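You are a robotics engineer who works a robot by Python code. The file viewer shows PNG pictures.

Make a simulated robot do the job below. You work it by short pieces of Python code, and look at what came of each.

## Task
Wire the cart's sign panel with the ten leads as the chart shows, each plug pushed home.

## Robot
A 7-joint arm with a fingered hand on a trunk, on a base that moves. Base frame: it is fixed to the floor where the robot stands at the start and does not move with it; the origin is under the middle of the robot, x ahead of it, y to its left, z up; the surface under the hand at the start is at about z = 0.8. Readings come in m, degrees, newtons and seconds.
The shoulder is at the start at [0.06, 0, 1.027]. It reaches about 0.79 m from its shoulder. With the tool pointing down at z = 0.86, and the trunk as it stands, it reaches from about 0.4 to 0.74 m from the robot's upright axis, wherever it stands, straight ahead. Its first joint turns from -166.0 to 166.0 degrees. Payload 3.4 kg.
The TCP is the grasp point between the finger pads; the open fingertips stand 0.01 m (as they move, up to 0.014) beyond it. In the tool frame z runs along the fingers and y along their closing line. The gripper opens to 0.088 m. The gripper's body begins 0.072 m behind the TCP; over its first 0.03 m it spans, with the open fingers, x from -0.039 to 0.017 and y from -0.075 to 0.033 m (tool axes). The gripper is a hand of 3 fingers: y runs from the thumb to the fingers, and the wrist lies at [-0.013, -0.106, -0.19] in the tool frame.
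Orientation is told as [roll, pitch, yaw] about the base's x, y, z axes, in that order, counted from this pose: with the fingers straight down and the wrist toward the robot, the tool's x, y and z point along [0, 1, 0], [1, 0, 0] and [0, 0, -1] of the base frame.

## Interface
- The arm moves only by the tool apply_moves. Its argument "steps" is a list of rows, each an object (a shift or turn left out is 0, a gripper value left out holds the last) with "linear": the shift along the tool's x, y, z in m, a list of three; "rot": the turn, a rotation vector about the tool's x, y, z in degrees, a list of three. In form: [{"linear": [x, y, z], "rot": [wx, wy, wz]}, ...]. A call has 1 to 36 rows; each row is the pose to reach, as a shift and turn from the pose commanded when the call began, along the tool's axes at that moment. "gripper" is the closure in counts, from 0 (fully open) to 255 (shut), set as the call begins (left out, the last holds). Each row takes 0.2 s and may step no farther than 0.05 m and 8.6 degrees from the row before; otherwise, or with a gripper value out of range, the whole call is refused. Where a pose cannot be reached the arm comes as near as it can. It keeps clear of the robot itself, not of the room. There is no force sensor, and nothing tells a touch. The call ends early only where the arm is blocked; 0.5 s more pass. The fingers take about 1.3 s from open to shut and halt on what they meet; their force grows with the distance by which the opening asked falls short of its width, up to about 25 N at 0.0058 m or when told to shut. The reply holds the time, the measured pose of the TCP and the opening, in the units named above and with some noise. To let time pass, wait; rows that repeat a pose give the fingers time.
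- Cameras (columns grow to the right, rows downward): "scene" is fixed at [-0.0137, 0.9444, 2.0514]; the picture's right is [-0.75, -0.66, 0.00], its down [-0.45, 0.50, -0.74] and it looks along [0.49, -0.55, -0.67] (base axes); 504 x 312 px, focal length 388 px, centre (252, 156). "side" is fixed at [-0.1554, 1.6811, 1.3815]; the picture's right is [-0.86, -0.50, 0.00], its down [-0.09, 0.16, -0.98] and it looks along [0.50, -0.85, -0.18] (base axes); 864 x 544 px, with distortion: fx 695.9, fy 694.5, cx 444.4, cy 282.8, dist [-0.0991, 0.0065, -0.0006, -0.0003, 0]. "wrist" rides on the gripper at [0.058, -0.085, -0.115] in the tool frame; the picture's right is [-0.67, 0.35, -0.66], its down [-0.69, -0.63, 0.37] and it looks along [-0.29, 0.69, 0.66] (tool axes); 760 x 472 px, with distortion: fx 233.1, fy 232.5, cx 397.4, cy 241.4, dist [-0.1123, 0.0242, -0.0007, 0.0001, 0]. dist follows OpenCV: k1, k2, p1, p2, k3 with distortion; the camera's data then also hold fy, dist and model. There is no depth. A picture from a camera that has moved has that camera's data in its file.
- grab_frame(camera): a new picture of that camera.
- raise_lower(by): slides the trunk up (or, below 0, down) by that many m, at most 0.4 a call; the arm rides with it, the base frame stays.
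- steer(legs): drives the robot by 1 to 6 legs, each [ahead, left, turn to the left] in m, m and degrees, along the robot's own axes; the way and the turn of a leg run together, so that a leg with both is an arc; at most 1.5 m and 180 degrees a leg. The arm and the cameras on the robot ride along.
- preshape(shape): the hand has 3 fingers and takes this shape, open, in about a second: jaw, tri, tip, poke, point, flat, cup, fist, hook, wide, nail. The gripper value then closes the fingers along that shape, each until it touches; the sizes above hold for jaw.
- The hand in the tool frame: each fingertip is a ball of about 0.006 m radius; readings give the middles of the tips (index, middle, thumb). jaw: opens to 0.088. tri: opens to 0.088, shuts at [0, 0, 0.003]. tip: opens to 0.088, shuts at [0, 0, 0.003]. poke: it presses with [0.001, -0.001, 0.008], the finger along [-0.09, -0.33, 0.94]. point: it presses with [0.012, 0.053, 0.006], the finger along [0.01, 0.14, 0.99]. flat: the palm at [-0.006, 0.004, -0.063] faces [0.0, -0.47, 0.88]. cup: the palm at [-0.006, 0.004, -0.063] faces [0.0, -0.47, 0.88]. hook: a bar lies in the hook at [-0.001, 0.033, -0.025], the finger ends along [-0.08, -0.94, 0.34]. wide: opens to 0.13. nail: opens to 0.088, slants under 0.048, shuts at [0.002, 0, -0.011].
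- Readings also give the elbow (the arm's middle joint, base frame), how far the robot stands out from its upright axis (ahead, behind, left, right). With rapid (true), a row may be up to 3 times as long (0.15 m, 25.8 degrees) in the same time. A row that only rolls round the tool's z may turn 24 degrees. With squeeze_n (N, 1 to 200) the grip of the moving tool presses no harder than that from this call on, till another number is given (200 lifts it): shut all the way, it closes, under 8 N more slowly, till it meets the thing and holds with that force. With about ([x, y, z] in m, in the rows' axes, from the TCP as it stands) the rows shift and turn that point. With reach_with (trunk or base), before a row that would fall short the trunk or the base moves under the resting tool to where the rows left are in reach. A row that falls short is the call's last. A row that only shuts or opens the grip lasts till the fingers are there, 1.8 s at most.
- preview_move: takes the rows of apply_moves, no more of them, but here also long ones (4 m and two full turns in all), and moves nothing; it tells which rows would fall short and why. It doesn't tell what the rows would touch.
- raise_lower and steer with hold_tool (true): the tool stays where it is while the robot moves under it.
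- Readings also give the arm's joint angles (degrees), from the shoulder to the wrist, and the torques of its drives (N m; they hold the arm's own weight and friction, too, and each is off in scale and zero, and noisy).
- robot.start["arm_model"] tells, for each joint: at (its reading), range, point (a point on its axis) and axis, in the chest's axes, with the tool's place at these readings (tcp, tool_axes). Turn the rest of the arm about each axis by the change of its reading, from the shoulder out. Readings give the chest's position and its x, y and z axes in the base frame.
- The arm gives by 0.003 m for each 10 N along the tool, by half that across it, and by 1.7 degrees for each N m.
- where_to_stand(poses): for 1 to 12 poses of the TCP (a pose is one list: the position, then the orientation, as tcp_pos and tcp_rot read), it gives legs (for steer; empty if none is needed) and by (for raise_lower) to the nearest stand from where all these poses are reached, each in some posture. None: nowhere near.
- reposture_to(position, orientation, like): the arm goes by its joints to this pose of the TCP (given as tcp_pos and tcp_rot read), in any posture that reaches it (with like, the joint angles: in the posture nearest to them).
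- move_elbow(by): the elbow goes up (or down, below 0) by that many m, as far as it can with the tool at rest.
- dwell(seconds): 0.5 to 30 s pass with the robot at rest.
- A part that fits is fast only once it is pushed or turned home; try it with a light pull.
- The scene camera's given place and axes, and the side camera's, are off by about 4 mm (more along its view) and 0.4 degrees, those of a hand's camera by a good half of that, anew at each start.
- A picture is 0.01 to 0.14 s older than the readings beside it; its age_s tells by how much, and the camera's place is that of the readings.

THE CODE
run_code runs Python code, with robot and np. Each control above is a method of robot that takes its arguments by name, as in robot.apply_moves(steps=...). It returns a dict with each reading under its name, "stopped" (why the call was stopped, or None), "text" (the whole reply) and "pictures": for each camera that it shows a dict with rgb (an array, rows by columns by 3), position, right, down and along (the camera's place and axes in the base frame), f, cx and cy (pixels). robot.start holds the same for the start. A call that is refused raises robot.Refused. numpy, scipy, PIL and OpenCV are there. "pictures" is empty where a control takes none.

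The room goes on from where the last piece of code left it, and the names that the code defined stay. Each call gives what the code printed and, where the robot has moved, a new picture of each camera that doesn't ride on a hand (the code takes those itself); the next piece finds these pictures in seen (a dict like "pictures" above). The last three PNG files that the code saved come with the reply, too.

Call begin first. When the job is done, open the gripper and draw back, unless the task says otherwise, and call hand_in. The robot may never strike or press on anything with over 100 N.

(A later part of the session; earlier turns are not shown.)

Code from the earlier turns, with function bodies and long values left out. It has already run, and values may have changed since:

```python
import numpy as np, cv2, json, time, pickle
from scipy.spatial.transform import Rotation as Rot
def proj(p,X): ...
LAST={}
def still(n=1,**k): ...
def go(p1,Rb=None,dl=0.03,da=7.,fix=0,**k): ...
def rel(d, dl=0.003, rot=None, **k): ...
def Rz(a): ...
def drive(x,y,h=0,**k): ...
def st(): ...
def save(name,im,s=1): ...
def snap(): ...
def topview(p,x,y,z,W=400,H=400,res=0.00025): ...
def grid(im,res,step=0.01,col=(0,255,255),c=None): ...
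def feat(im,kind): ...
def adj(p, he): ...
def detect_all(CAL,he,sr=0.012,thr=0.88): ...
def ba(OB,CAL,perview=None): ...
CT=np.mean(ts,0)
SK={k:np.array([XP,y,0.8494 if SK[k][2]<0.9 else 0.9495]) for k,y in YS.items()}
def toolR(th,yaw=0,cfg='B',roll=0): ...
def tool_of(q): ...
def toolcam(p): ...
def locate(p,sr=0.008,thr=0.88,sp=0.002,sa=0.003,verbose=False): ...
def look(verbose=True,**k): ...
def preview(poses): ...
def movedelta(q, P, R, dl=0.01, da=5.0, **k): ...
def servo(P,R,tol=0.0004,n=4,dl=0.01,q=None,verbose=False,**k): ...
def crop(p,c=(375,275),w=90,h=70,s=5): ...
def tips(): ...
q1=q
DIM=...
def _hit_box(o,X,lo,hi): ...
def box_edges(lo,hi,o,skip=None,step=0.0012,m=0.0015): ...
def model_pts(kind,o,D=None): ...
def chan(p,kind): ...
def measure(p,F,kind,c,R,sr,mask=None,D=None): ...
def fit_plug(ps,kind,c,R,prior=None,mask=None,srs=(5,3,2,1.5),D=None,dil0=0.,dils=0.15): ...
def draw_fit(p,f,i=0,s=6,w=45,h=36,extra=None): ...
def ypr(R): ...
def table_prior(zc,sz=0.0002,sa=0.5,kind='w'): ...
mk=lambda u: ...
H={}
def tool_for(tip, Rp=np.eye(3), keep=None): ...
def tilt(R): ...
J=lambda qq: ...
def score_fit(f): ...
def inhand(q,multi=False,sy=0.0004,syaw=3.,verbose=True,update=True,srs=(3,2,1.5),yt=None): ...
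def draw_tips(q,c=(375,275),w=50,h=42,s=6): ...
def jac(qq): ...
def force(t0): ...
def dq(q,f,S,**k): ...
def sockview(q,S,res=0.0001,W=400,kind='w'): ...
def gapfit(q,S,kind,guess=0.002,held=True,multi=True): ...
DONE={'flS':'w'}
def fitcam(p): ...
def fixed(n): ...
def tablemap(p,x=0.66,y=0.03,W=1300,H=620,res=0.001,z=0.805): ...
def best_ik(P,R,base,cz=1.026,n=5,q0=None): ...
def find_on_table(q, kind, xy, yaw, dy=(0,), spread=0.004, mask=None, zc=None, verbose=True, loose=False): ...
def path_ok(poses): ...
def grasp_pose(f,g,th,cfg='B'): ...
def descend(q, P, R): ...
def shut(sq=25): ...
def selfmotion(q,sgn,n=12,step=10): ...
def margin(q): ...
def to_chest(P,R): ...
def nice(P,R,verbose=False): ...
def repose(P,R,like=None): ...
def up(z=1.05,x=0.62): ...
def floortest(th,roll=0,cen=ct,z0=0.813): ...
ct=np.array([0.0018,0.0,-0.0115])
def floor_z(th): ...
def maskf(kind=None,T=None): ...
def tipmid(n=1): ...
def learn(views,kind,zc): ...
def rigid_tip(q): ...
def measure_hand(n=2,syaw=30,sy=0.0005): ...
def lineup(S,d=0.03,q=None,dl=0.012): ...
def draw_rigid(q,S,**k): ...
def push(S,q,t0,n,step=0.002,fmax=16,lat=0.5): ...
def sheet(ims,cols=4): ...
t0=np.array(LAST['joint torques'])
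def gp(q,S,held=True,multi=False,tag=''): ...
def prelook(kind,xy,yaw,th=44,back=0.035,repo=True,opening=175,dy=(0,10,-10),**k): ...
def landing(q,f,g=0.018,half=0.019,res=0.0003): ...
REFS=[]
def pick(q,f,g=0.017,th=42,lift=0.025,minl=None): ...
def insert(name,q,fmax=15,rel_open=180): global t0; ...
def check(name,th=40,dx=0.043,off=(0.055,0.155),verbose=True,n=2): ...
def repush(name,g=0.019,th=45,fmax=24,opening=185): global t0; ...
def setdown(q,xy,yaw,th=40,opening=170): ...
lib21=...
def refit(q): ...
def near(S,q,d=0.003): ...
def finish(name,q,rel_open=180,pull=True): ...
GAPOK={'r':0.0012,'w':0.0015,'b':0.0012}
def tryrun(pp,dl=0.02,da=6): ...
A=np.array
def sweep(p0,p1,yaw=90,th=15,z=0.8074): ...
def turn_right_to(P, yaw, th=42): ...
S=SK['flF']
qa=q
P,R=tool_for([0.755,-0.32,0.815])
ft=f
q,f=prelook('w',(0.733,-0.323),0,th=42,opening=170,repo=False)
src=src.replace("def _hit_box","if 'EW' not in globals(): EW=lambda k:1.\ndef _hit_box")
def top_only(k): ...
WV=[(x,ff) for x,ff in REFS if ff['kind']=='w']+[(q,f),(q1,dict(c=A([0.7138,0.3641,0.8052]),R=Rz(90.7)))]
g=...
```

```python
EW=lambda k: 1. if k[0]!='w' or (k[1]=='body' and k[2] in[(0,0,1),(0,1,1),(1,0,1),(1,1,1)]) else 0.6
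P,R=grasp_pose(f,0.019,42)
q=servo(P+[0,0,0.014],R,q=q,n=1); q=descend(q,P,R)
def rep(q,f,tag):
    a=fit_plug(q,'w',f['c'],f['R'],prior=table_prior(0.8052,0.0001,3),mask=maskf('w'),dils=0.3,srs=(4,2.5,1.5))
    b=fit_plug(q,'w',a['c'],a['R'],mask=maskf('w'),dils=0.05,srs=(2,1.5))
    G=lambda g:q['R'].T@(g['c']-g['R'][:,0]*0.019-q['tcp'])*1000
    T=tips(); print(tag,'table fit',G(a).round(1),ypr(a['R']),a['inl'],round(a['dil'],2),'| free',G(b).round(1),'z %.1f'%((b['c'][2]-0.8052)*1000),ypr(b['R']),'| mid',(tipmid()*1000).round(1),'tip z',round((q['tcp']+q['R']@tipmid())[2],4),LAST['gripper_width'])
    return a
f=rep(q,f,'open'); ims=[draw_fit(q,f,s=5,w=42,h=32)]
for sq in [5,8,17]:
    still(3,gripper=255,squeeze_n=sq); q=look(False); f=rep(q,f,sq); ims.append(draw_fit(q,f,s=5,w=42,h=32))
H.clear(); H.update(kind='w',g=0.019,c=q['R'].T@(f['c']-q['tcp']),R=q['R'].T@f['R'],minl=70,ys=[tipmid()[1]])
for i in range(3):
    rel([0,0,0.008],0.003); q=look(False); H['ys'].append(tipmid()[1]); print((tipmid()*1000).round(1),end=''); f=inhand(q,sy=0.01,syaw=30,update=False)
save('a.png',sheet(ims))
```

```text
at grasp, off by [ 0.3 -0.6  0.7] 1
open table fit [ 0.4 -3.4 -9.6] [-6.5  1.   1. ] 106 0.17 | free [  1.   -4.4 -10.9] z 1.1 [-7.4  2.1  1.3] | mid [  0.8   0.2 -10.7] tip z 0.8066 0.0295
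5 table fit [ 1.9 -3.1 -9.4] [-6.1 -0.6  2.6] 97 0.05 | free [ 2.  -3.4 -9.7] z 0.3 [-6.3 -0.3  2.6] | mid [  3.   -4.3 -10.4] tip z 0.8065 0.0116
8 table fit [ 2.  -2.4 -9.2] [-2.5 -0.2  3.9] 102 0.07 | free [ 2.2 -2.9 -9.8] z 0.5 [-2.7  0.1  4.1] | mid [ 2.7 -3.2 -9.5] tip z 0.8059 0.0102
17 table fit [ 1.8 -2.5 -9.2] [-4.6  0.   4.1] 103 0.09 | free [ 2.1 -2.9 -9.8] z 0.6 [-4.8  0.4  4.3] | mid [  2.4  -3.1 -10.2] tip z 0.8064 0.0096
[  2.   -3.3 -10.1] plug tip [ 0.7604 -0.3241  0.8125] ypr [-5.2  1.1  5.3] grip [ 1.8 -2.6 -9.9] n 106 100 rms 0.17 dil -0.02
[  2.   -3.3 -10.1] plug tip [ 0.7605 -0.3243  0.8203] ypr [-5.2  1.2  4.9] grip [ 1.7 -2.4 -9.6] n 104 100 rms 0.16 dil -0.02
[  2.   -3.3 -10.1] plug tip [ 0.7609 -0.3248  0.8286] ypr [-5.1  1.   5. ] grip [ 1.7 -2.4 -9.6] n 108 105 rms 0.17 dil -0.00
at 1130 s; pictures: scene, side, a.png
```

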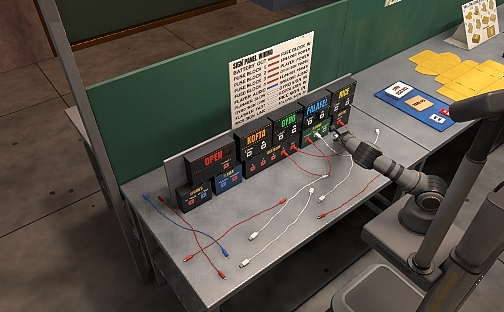

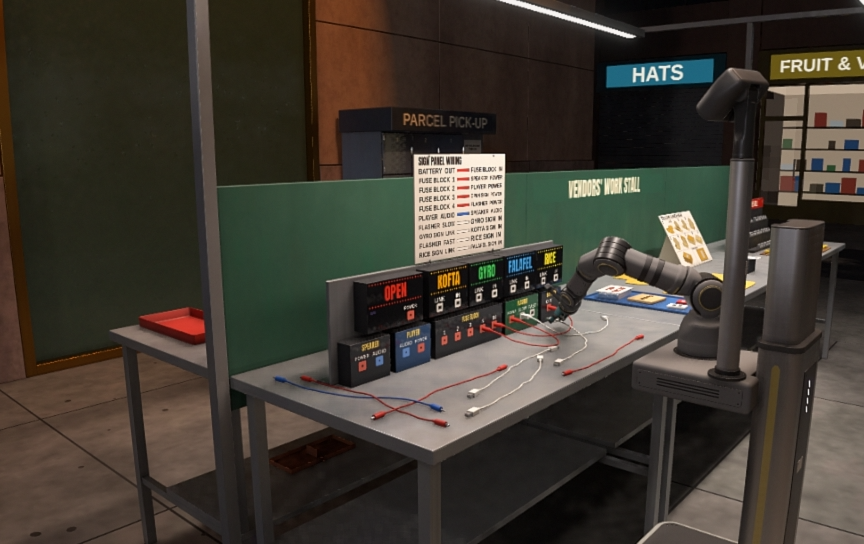

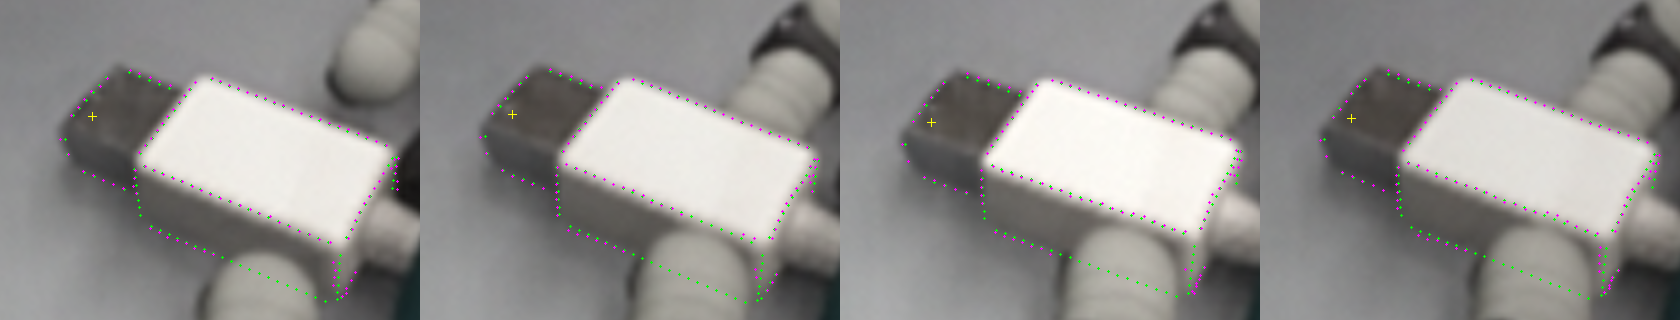

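```python
lib22=r'''
YB={'w':0.0008,'r':0.0003,'b':0.0003}
def slip(q):
    # how far the plug has moved in the hand, in the picture plane (plug axes), mm
    k=H['kind']; g=H['g']; c0=H['c']; R0_=H['R']; v=(c0-CT)/np.linalg.norm(c0-CT)
    def pr(c,R): return np.r_[((c-c0)@v)/0.0004,(c-c0)/0.004,Rot.from_matrix(R0_.T@R).as_rotvec(degrees=True)/4]
    best=None
    for b in(0,0.002):
        f=fit_plug(toolcam(q),k,c0-R0_[:,0]*b,R0_,prior=pr,mask=(lambda m,u0:(lambda u:m(u) or u[0]<u0))(maskf(k),proj(toolcam(q),c0)[0]-(9 if k=='w' else 6)),dils=0.15,srs=(3,2,1.5))
        if best is None or f['inl']>best['inl']: best=f
    return R0_.T@(best['c']-c0)*1000,Rot.from_matrix(R0_.T@best['R']).as_rotvec(degrees=True),best['inl']
def probe(name,q,off=(0,0),fresh=True):
    global t0
    S=SK[name]+[0,off[0],off[1]]; k=H['kind']; kw=dict(s=5,w=42,h=32)
    if fresh: q=near(S,q,0.0035)
    else:
        P=S-[0.0035,0,0]-q['R']@(H['c']+H['R'][:,0]*DIM[k]['tl']); q=servo(P,q['R'],q=q,n=4,tol=0.00045,dl=0.002)
    ims=[draw_rigid(q,SK[name],**kw)]; log=[]; t0=None; ts=[]; miss=False
    for i in range(14):
        d=rigid_tip(q)-S; e=-d.copy(); e[0]=0; lat=np.linalg.norm(e)
        fwd=0.0012 if (lat<0.0005 or d[0]<-0.0025 or d[0]>-0.0005 or i>6) else 0.0003
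        r=rel(np.clip(e*(0.6 if d[0]<0 else 0.3),-0.0006,0.0006)+[fwd,0,0],0.001); q=look(False); d=rigid_tip(q)-S
        if d[0]<-0.0005 or not ts: ts.append(LAST['joint torques']); t0=np.mean(ts[-2:],0)
        F=force(t0); log.append('(%.1f %.1f %.1f):%.0f'%(*(d*1000),F[0]))
        if d[0]>0.0005 and F[0]>5.5 and d[0]<0.0022: miss=True; break
        if d[0]>0.0027: break
    sl,ro,n=slip(q); print(' probe',' '.join(log[-6:]),'| slip',sl.round(1),ro.round(1),n,q['nob'])
    if sl[0]<-1.9 or np.hypot(ro[1],ro[2])>7: miss=True
    ims.append(draw_rigid(q,SK[name],**kw)); ims.append(sockview(q,SK[name],W=320,kind=k))
    return not miss,q,ims
def home(name,q,fmax=16,rel_open=180,off=(0,0)):
    S=SK[name]; k=H['kind']; tl=DIM[k]['tl']; log=[]; kw=dict(s=5,w=42,h=32); still(1,gripper=255,squeeze_n=25)
    for i in range(14):
        e=S+[0,off[0],off[1]]-rigid_tip(q); e[0]=0; e=np.clip(e*0.3,-0.0003,0.0003)
        r=rel(e+[0.002,0,0],0.001); q=look(False); F=force(t0); d=rigid_tip(q)-S; log.append('%.1f:%.0f'%(d[0]*1000,F[0]))
        if r.get('stopped') or F[0]>fmax or (d[0]>tl+0.004 and F[0]>fmax-4) or d[0]>tl+0.007: break
        if i==1 and slip(q)[0][0]<-3.5: print(' slipping'); break
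    print(' depth:force',' '.join(log),'lat',(d[1:]*1000).round(1),F.round(1))
    f=gapfit(q,S,k,0.001); print(' gap %.2f'%(f['gap']*1000),ypr(f['R']),f['n'],f['inl']); ims=[draw_fit(q,f,**kw)]; ok=False
    if f['gap']<GAPOK[k] and f['inl']>22 and d[0]>tl-0.001:
        q,im=finish(name,q,rel_open); ims.append(check(name)[:320]); ok=True
    return ok,q,ims
def insert(name,q,off=(0,0),fresh=True):
    k=H['kind']; ok,q,ims=probe(name,q,off,fresh)
    if not ok:
        print('MISS'); rel([-0.006,0,0],0.001); return False,look(False),ims
    ok,q,i2=home(name,q,18 if k=='w' else 15,165 if k=='w' else 180,off); print('HOME' if ok else 'NOT HOME')
    return ok,q,ims+i2
'''
open('lib22.py','w').write(lib22); exec(lib22)
for fn,a,b in [('lib15.py',"H.get('yb',0.0002)","YB[H['kind']]"),('lib17.py',"+0.0002;","+YB[k];")]:
    src=open(fn).read().replace(a,b); open(fn,'w').write(src); exec(src)
exec(lib21); exec(lib22)
rel([-0.01,0.01,0.02],0.006)
q,f=measure_hand(1); q,f=lineup(SK['flF'],0.03,q); 
ok,q,ims=insert('flF',q)
save('a.png',np.hstack(ims))
```

```text
plug tip [ 0.7515 -0.314   0.8473] ypr [-4.8  1.1  4.5] grip [ 1.6 -2.4 -9.5] n 105 99 rms 0.18 dil 0.01
 plug tip [ 0.7705 -0.2966  0.8499] ypr [-0.1 -0.1 -0.9] grip [ 1.6 -2.4 -9.5] n 105 95 rms 0.21 dil -0.01
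 tilt 42.7 rpy [ 42.6  -3.2 -86.6] tips [ 0.002   0.0091 -0.0097  0.0019 -0.0157 -0.0105]
 refit: side shift -0.72 mm, along sight -0.48 101
 near [-3.4 -0.3 -0.3] ['faI', 'rL', 'rI']
 probe (-0.7 0.6 0.1):-0 (-0.7 0.6 0.1):-0 (-0.6 -0.3 -0.3):0 (0.9 -0.4 -0.2):1 (2.2 -0.9 0.0):-2 (3.2 -0.3 1.0):2 | slip [-0.8  0.1 -0.5] [0.2 1.2 1.5] 83 ['faI', 'rL', 'rI']
 depth:force 3.7:5 5.6:3 6.3:6 7.4:7 8.4:9 8.9:10 12.7:10 13.1:12 13.7:14 14.7:18 16.6:20 lat [-0.2  0.4] [19.5 -0.8  1.7]
 gap 0.40 [ 3.7 -1.  -1.2] 86 75
 pull [-5.   1.5  0.8] gap 0.65 76; push [17.3 -0.9  1.9] gap 0.36 72; released: gap 0.71 [-0.6 -1.3  2. ] 64 60 2
flF gap [0.48, 0.47] [ 0.2 -2.7 -0.6] 104 103 ['rL', 'rI']
HOME
at 1188 s; pictures: scene, side, a.png
```

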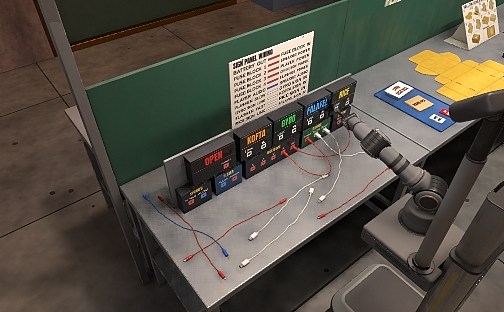

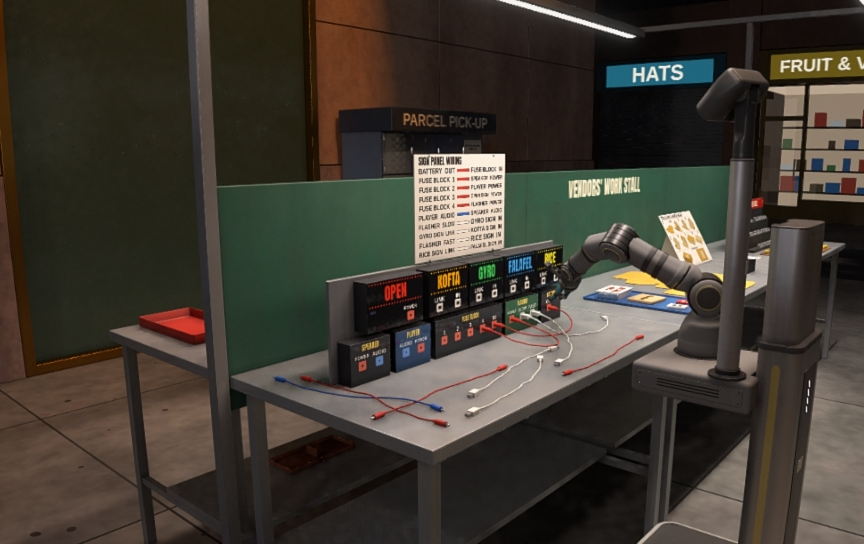

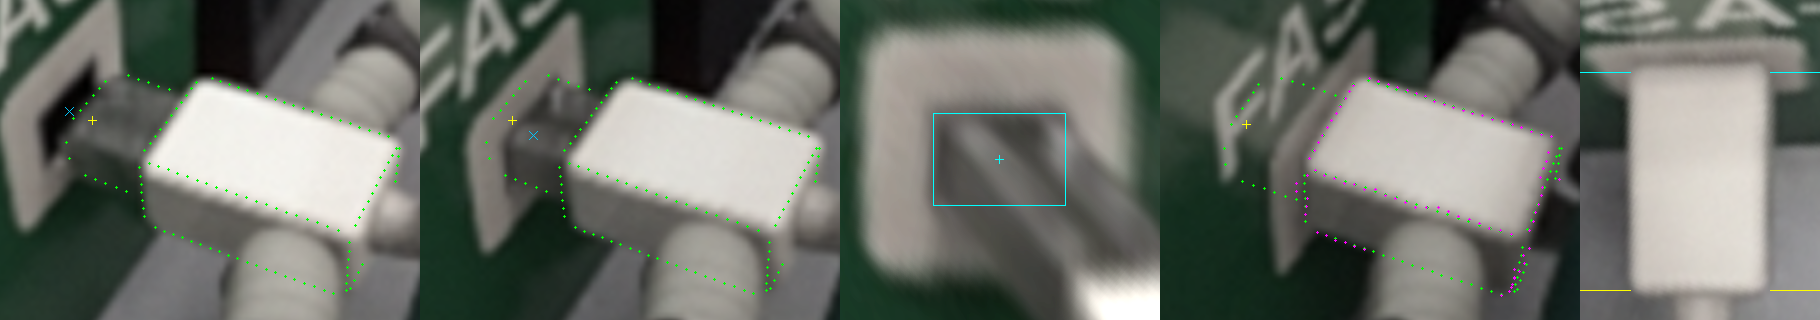

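```python
go([0.60,-0.3,1.03],toolR(30,30)); drive(0.03,0.1); drive(0.03,0.55)
repose([0.52,0.42,1.0],toolR(0,-90,'A')); go([0.55,0.47,0.90],toolR(0,-90,'A')); qa=look(); st()
go([0.56,0.48,0.88],toolR(0,-130,'A')); qb=look()
go([0.54,0.47,0.86],toolR(0,-178,'A')); qc=look(); st()
save('a.png',tablemap(qa,x=0.68,y=0.5,W=600,H=800,res=0.0007))
save('b.png',np.hstack([grid(topview(x,0.535,0.495,0.805,320,560,0.000125),0.000125,0.005) for x in(qa,qb,qc)]))
```

```text
loc ['spkP', 'spkA'] rms 0.01 dP [0.5 1.6 1. ] dR [ 0.01 -0.04  0.07]
t 1201.7 tcpT [0.549  0.4712 0.8988] rpyT [0.3 0.1 0.1] w 0.0308 q [23.3, 15.6, 9.7, 113.8, 23.3, 16.2, -35.2] base [0.03  0.547 0.35 ] chestz 1.0166
loc ['spkP', 'spkA', 'plA', 'plP', 'open', 'kL'] rms 0.04 dP [ 1.2  0.8 -0.2] dR [-0.04  0.08  0.06]
loc [] rms 0.00 dP [0. 0. 0.] dR [0. 0. 0.]
t 1206.0 tcpT [0.542  0.468  0.8582] rpyT [  0.   -0.3 -88.1] w 0.0308 q [-46.2, 50.8, -59.1, 95.2, 5.7, 51.4, 84.9] base [0.03  0.547 0.35 ] chestz 1.0166
at 1206 s; pictures: scene, side, a.png, b.png
```

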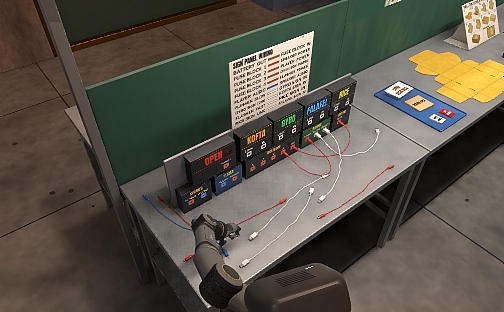

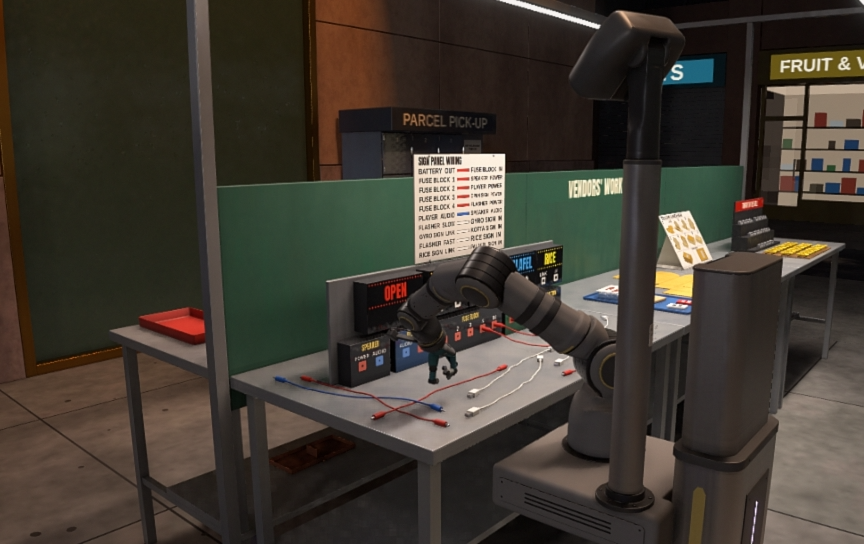

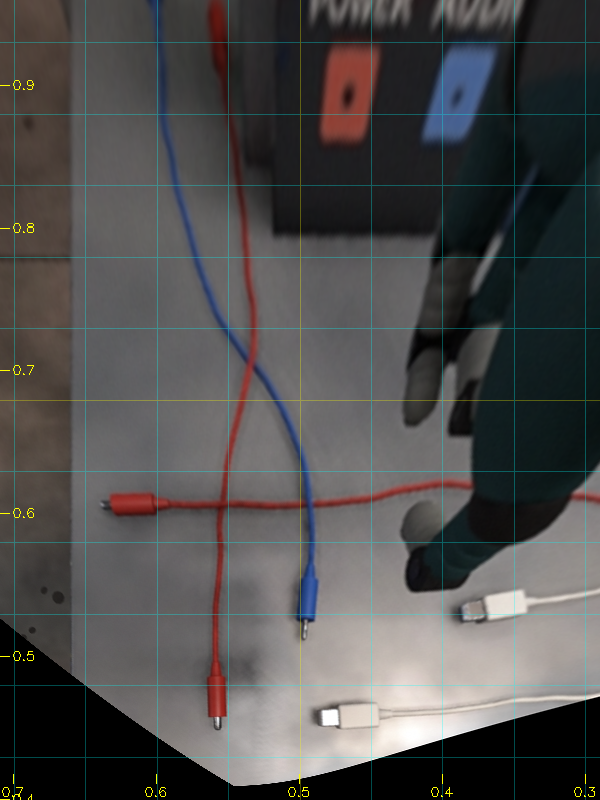

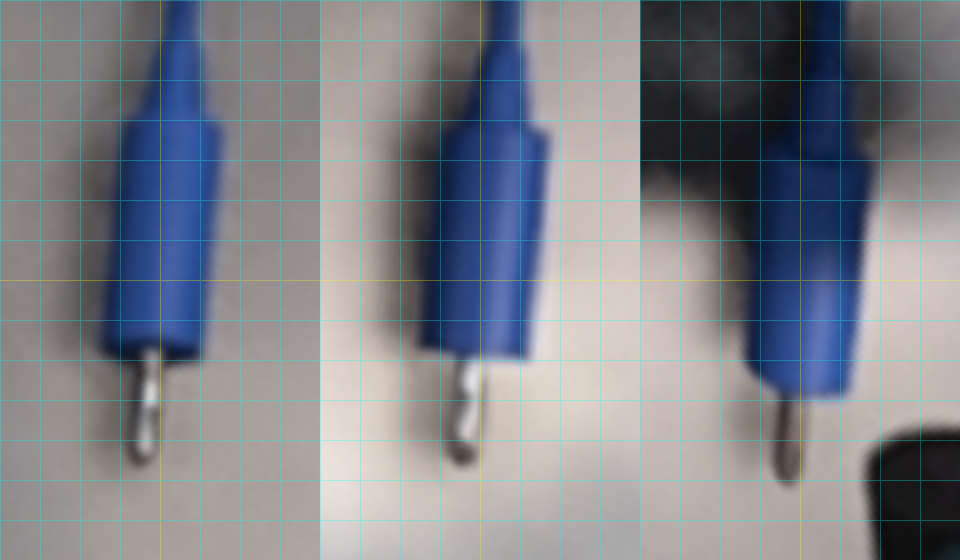

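```python
DIM['b'].update(L=0.0273,W=0.0124,tl=0.014,tw=0.0035)
go([0.66,0.50,0.88],toolR(0,-100,'A')); qd=look()
save('a.png',np.vstack([np.hstack([topview(x,a,b,0.803,260,260,0.0002) for a,b in[(0.708,0.534),(0.606,0.555),(0.607,0.493)]]) for x in(qa,qd)]))
```

```text
loc ['spkP'] rms 0.00 dP [-0.5  0.5 -1. ] dR [0.02 0.03 0.01]
at 1209 s; pictures: scene, side, a.png
```

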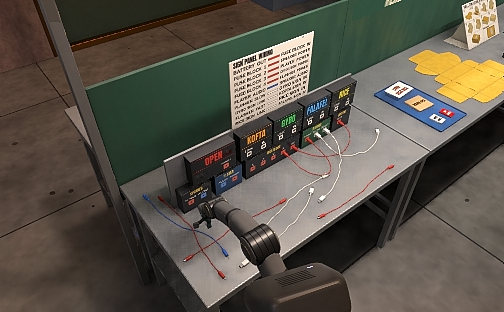

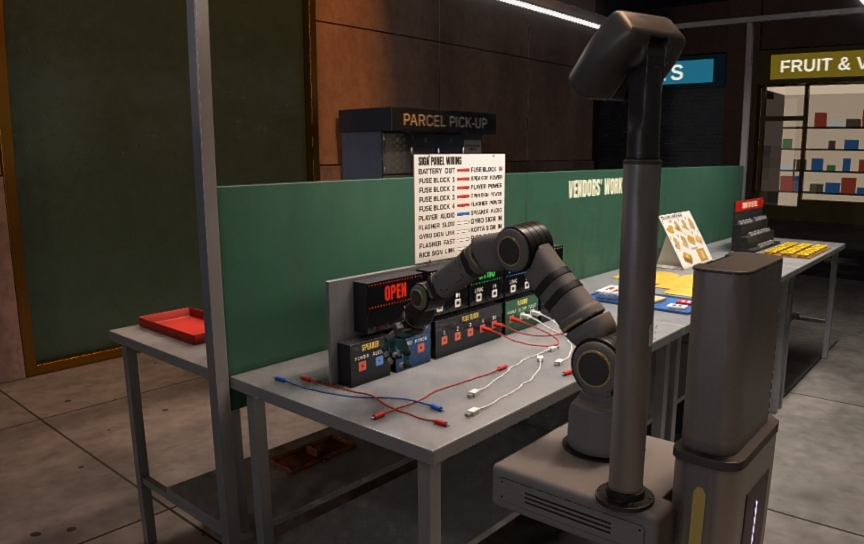

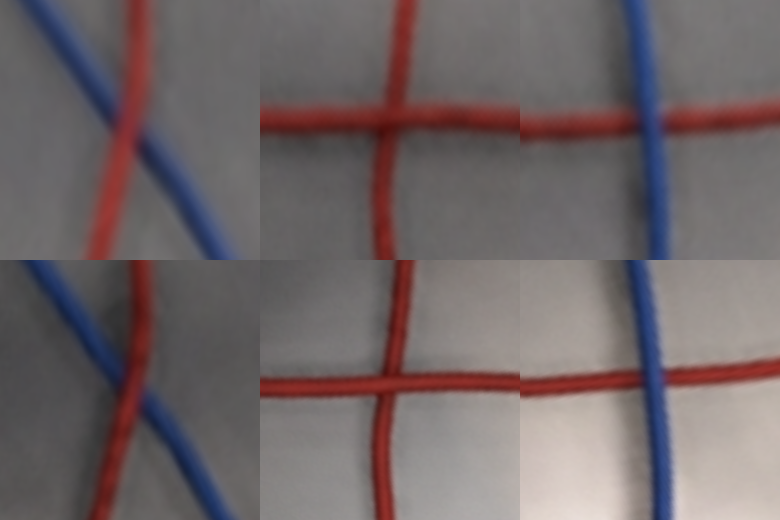

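```python
for k in list(EOFF):
    if k[0]=='r' and k[1][:3]!='pin': EOFF[('b',)+k[1:]]=EOFF[k]
lib23=r'''
def pickA(kind,xy,yaw,g=0.013,opening=185,sq=12,dy=(0,10,-10),cfg='A',f=None,th=0):
    R=toolR(th,yaw,cfg); P=A([xy[0],xy[1],0.807])-R@ct; los=(CT-ct)/np.linalg.norm(CT-ct)
    go(P+R@los*0.035+[0,0,0.02],R,gripper=opening); go(P+R@los*0.035,R); q=look(False)
    f=find_on_table(q,kind,xy,yaw,dy=dy); return q,f
def grabA(q,f,g=0.013,sq=12,cfg='A',lift=0.04,th=0):
    P,R=grasp_pose(f,g,th,cfg); P[2]-=0.0007
    q=servo(P+[0,0,0.016],R,q=q,n=1); q=descend(q,P,R); still(1,gripper=255,squeeze_n=7); still(2); rel([0,0,0.008],0.003); still(2,gripper=255,squeeze_n=sq); rel([0,0,lift-0.008],0.006)
    q=look(False); print(' width',LAST['gripper_width']); return q,crop(q,(385,275),50,40,4)
def setA(xy,yaw,cfg='A',opening=175,th=0):
    R=toolR(th,yaw,cfg); P=A([xy[0],xy[1],0.808])-R@ct
    go(P+[0,0,0.02],R,dl=0.012); q=look(False); q=servo(P+[0,0,0.008],R,q=q,n=1); movedelta(q,P,R,dl=0.003); still(2,gripper=opening); rel([0,0,0.05],0.008)
'''
open('lib23.py','w').write(lib23); exec(lib23)
go([0.56,0.48,0.88],toolR(0,-140,'A'))
q,f=pickA('b',(0.54,0.494),175); im=draw_fit(q,f,s=4,w=50,h=40)
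q,im2=grabA(q,f)
ok=tryrun([(A([0.55,0.41,0.85]),toolR(0,-135,'A')),(A([0.62,0.34,0.85]),toolR(0,-85,'A')),(A([0.68,0.32,0.84]),toolR(0,-40,'A'))],dl=0.012); st()
save('a.png',np.hstack([im,im2]))
```

```text
on table: mid [0.538  0.4934 0.8057] ypr [173.9   0.9  -0. ] n 64 60 rms 0.17
 at grasp, off by [ 0.2 -0.2  1.6] 0
 width 0.0073
would fall short: row 3 (row 3: the arm is stretched; short by 0.02 m and 14.0 degrees; no clear posture reaches the last pose from here; it does with the base 0.071 m ahead and -0.071 to the left; it does with the tool turned by [-23.0, -19.0, 0.0] degrees about the base axes; with reach_with the robot looks for a place from wh
t 1228.5 tcpT [0.5361 0.4936 0.8339] rpyT [ -0.1  -0.2 -95.8] w 0.0073 q [-46.9, 54.9, -56.7, 92.2, 7.8, 57.2, 94.2] base [0.03  0.547 0.35 ] chestz 1.0166
at 1229 s; pictures: scene, side, a.png
```

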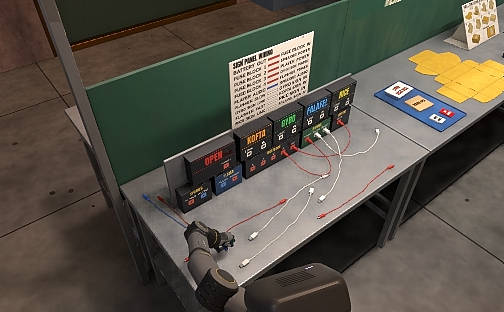

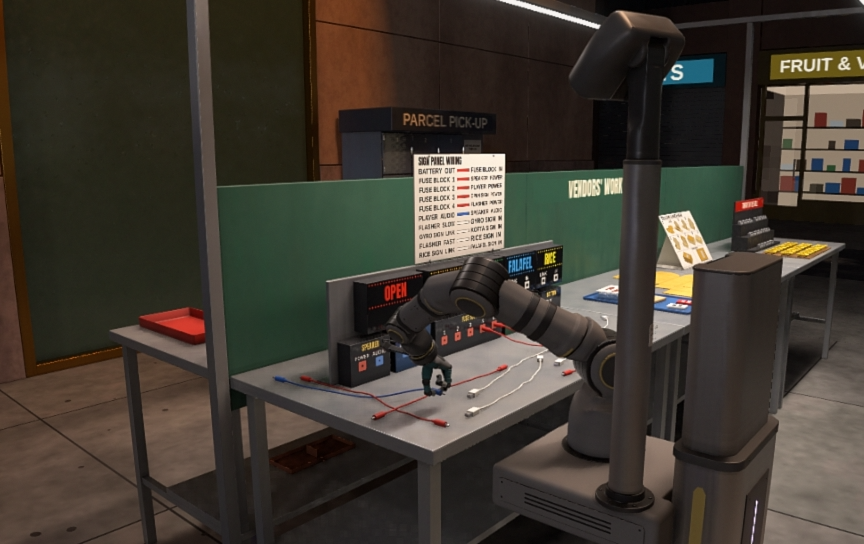

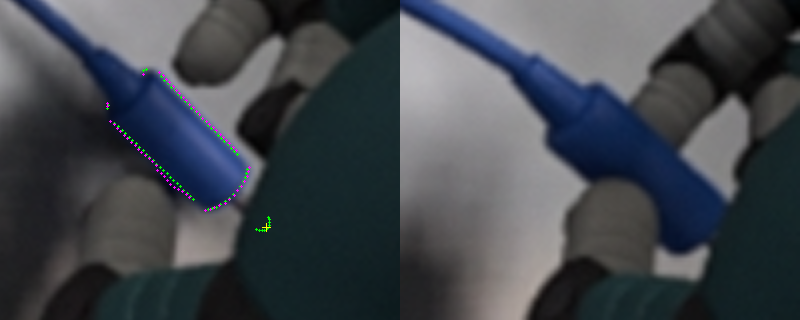

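```python
still(1); st()
ps=fixed('scene'); pd=fixed('side'); q=look()
save('a.png',ps['rgb'],2.5); save('b.png',pd['rgb'],1.5); save('c.png',q['rgb'],1.5)
import dis
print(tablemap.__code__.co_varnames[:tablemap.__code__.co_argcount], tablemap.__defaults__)
print(DIM, DONE)
```

```text
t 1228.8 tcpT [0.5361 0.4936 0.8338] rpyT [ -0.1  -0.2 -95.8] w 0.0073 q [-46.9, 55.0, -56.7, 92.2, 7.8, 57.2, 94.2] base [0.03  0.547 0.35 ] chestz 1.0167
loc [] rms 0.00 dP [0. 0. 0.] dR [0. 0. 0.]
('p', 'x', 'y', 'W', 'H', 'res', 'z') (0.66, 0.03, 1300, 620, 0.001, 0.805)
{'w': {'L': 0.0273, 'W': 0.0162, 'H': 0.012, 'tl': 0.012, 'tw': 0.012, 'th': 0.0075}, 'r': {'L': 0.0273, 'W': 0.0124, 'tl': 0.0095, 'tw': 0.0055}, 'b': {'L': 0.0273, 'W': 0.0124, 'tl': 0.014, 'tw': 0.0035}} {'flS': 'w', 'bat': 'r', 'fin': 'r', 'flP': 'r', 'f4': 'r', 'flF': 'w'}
at 1229 s; pictures: scene, side, a.png, b.png, c.png
```

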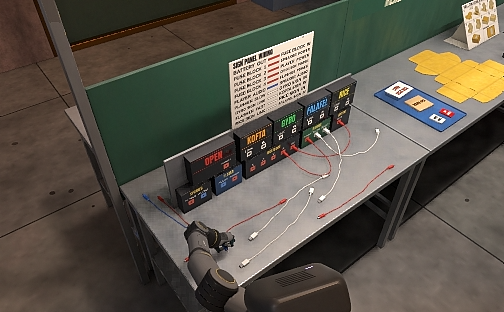

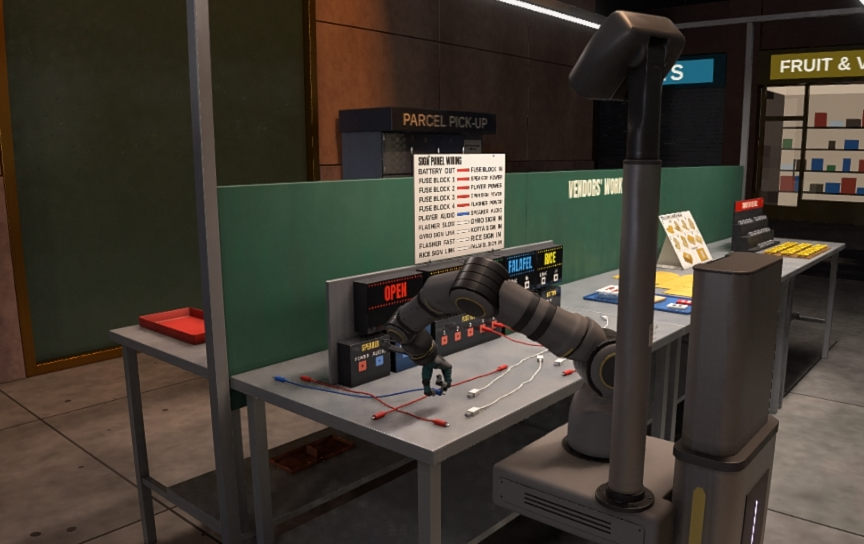

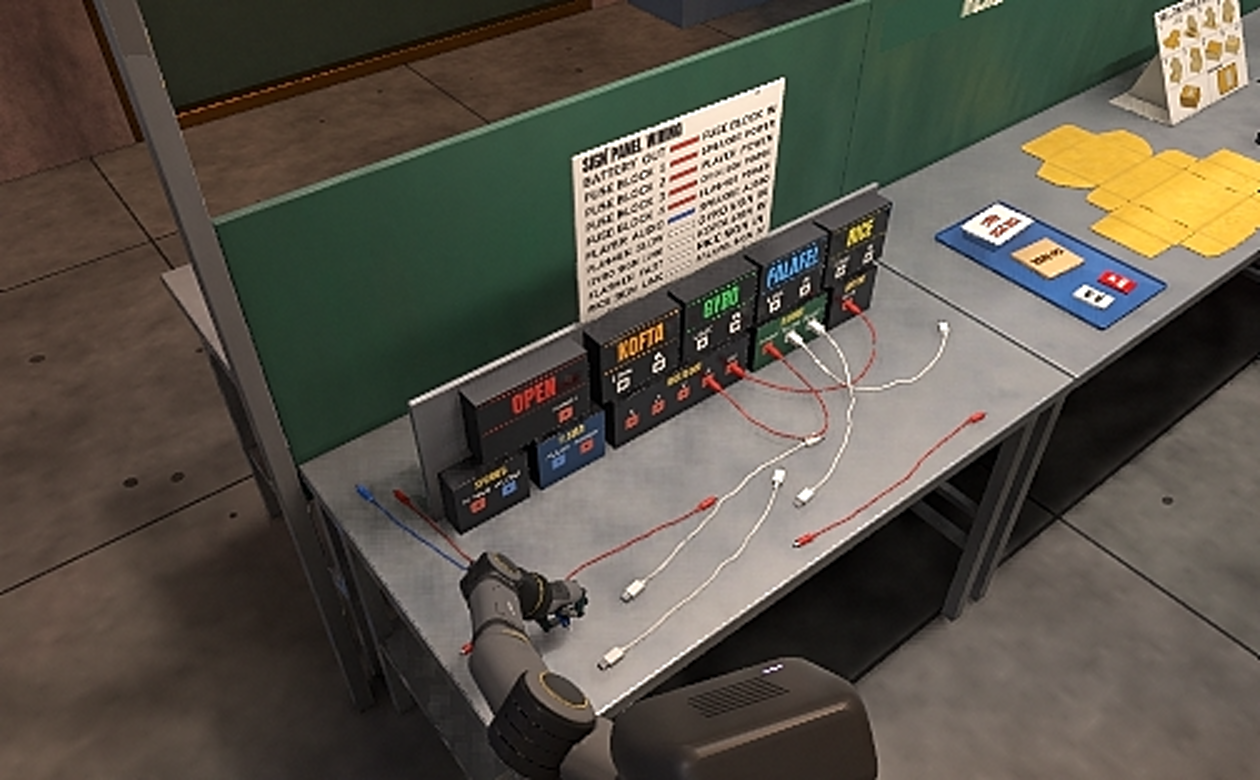

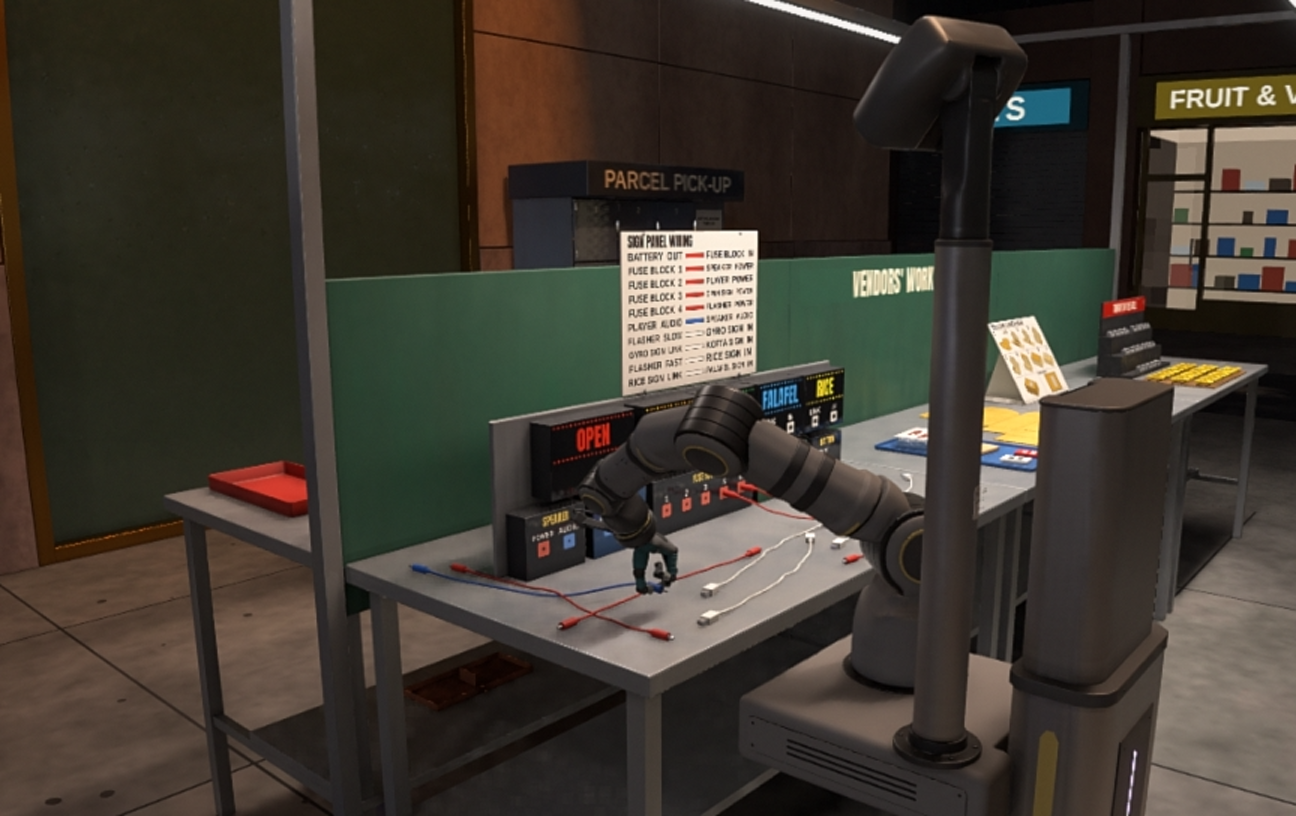

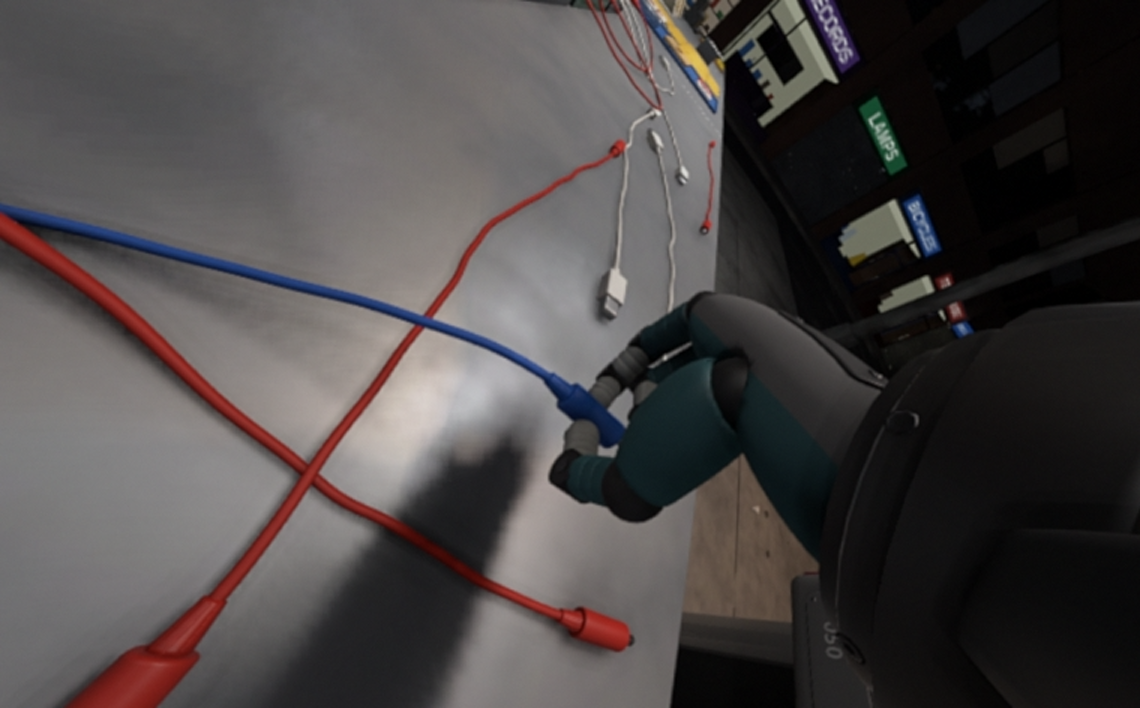

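```python
ok=tryrun([(A((0.55,0.41,0.85)),toolR(0,-135,'A')),(A((0.61,0.34,0.845)),toolR(0,-100,'A'))]); st()
if ok:
    r=drive(0.08,0.42); st()
    print(preview([(A((0.67,0.13,0.84)),toolR(0,-80,'A'))])[:300])
ps=fixed('scene'); save('a.png',tablemap(ps,0.72,0.3,900,700,0.001))
```

```text
t 1233.7 tcpT [0.6097 0.3392 0.8442] rpyT [  0.3  -0.1 -10.3] w 0.0073 q [41.7, 41.3, 20.7, 87.8, -5.0, 17.4, -15.4] base [0.03  0.547 0.35 ] chestz 1.0171
t 1235.2 tcpT [0.656  0.2122 0.8467] rpyT [  0.1  -0.2 -10.6] w 0.0072 q [41.4, 41.0, 20.5, 88.2, -5.1, 17.0, -15.2] base [ 0.074  0.42  -0.45 ] chestz 1.0165
every row is in reach
fingertips at the last pose, as now bent (base frame): [[0.691, 0.012, 0.849], [0.681, 0.0, 0.887], [0.671, 0.01, 0.85]]
at 1236 s; pictures: scene, side, a.png
```

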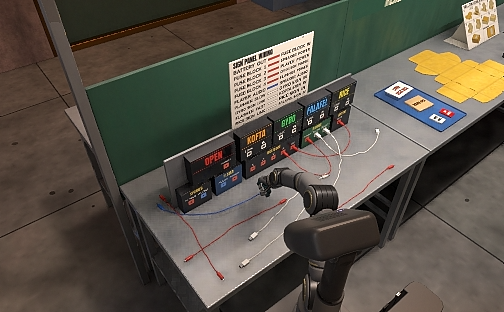

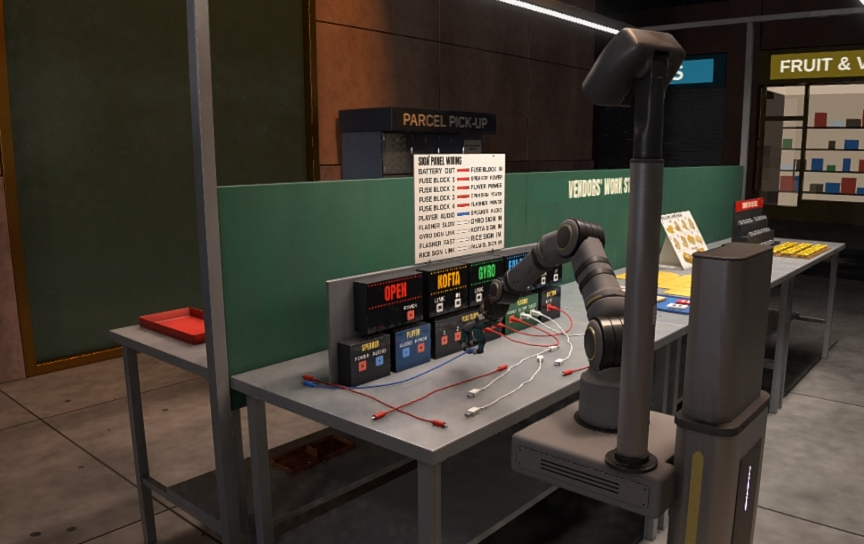

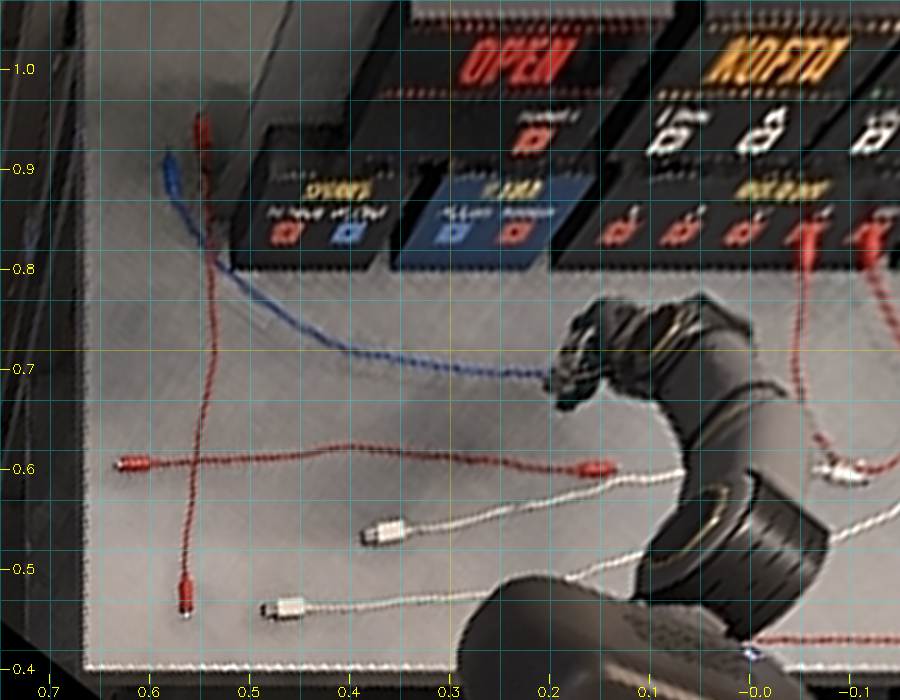

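```python
ok=tryrun([(A((0.60,0.16,0.86)),toolR(0,-105,'A')),(A((0.56,0.08,0.86)),toolR(0,-105,'A'))],dl=0.012); st()
ps=fixed('scene'); save('a.png',tablemap(ps,0.72,0.3,900,700,0.001))
```

```text
t 1239.7 tcpT [0.561  0.08   0.8596] rpyT [  0.1   0.2 -15.3] w 0.0069 q [69.5, 41.2, 32.2, 89.4, -0.9, 22.5, -34.3] base [ 0.074  0.42  -0.45 ] chestz 1.0159
at 1240 s; pictures: scene, side, a.png
```

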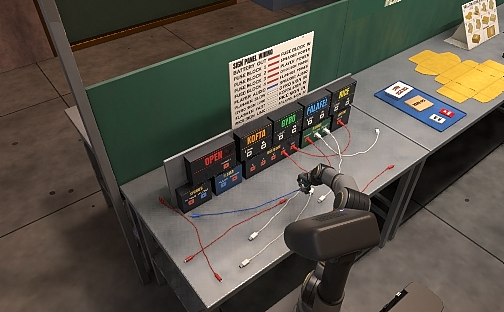

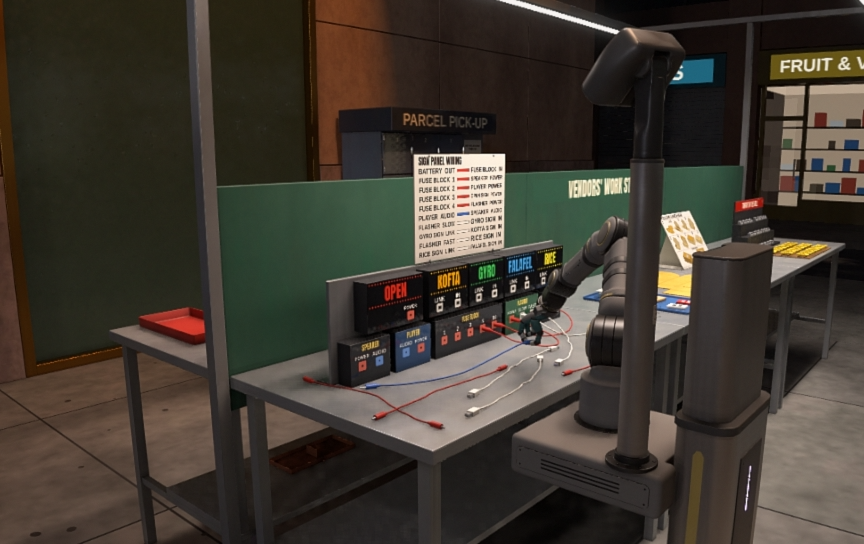

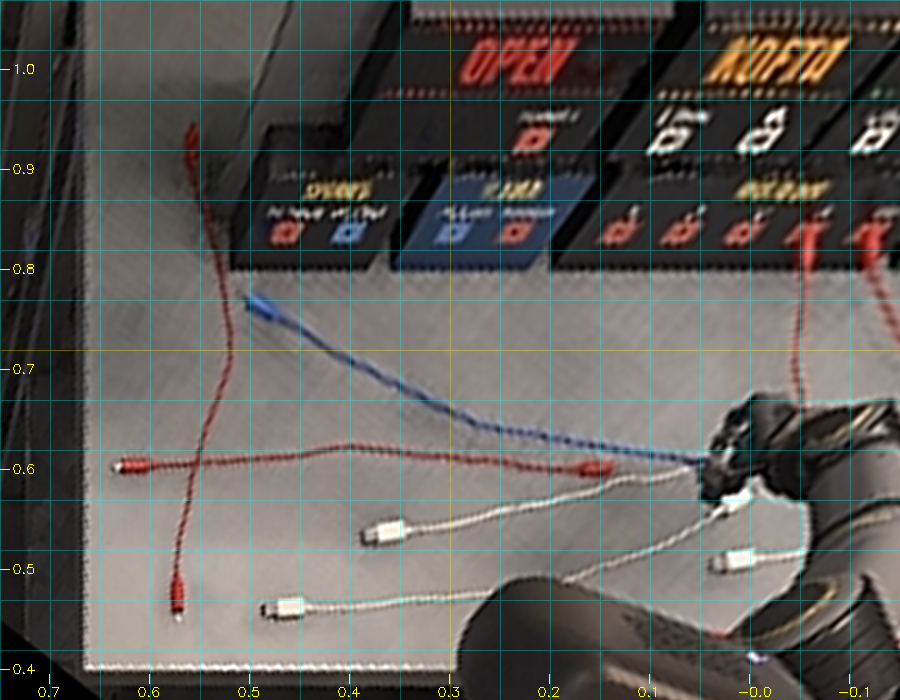

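```python
drive(0.07,0.30); 
ok=tryrun([(A((0.52,-0.04,0.86)),toolR(0,-105,'A'))],dl=0.012); st()
ps=fixed('scene'); im1=tablemap(ps,0.68,0.25,900,500,0.001)
ok=tryrun([(A((0.60,-0.0,0.87)),toolR(0,-85,'A')),(A((0.66,0.05,0.85)),toolR(0,-60,'A'))],dl=0.012); st()
ps=fixed('scene'); save('a.png',np.vstack([im1,tablemap(ps,0.68,0.25,900,500,0.001)]))
```

```text
t 1243.3 tcpT [ 0.52   -0.0387  0.86  ] rpyT [ -0.   -0.1 -14.7] w 0.0069 q [78.6, 37.7, 37.0, 97.0, 1.3, 20.9, -39.8] base [0.075 0.302 0.25 ] chestz 1.0169
t 1248.1 tcpT [0.6596 0.0508 0.849 ] rpyT [ 0.   0.  30.2] w 0.0064 q [55.9, 66.0, 45.0, 53.4, -7.5, 53.5, -65.8] base [0.075 0.302 0.25 ] chestz 1.0169
at 1248 s; pictures: scene, side, a.png
```

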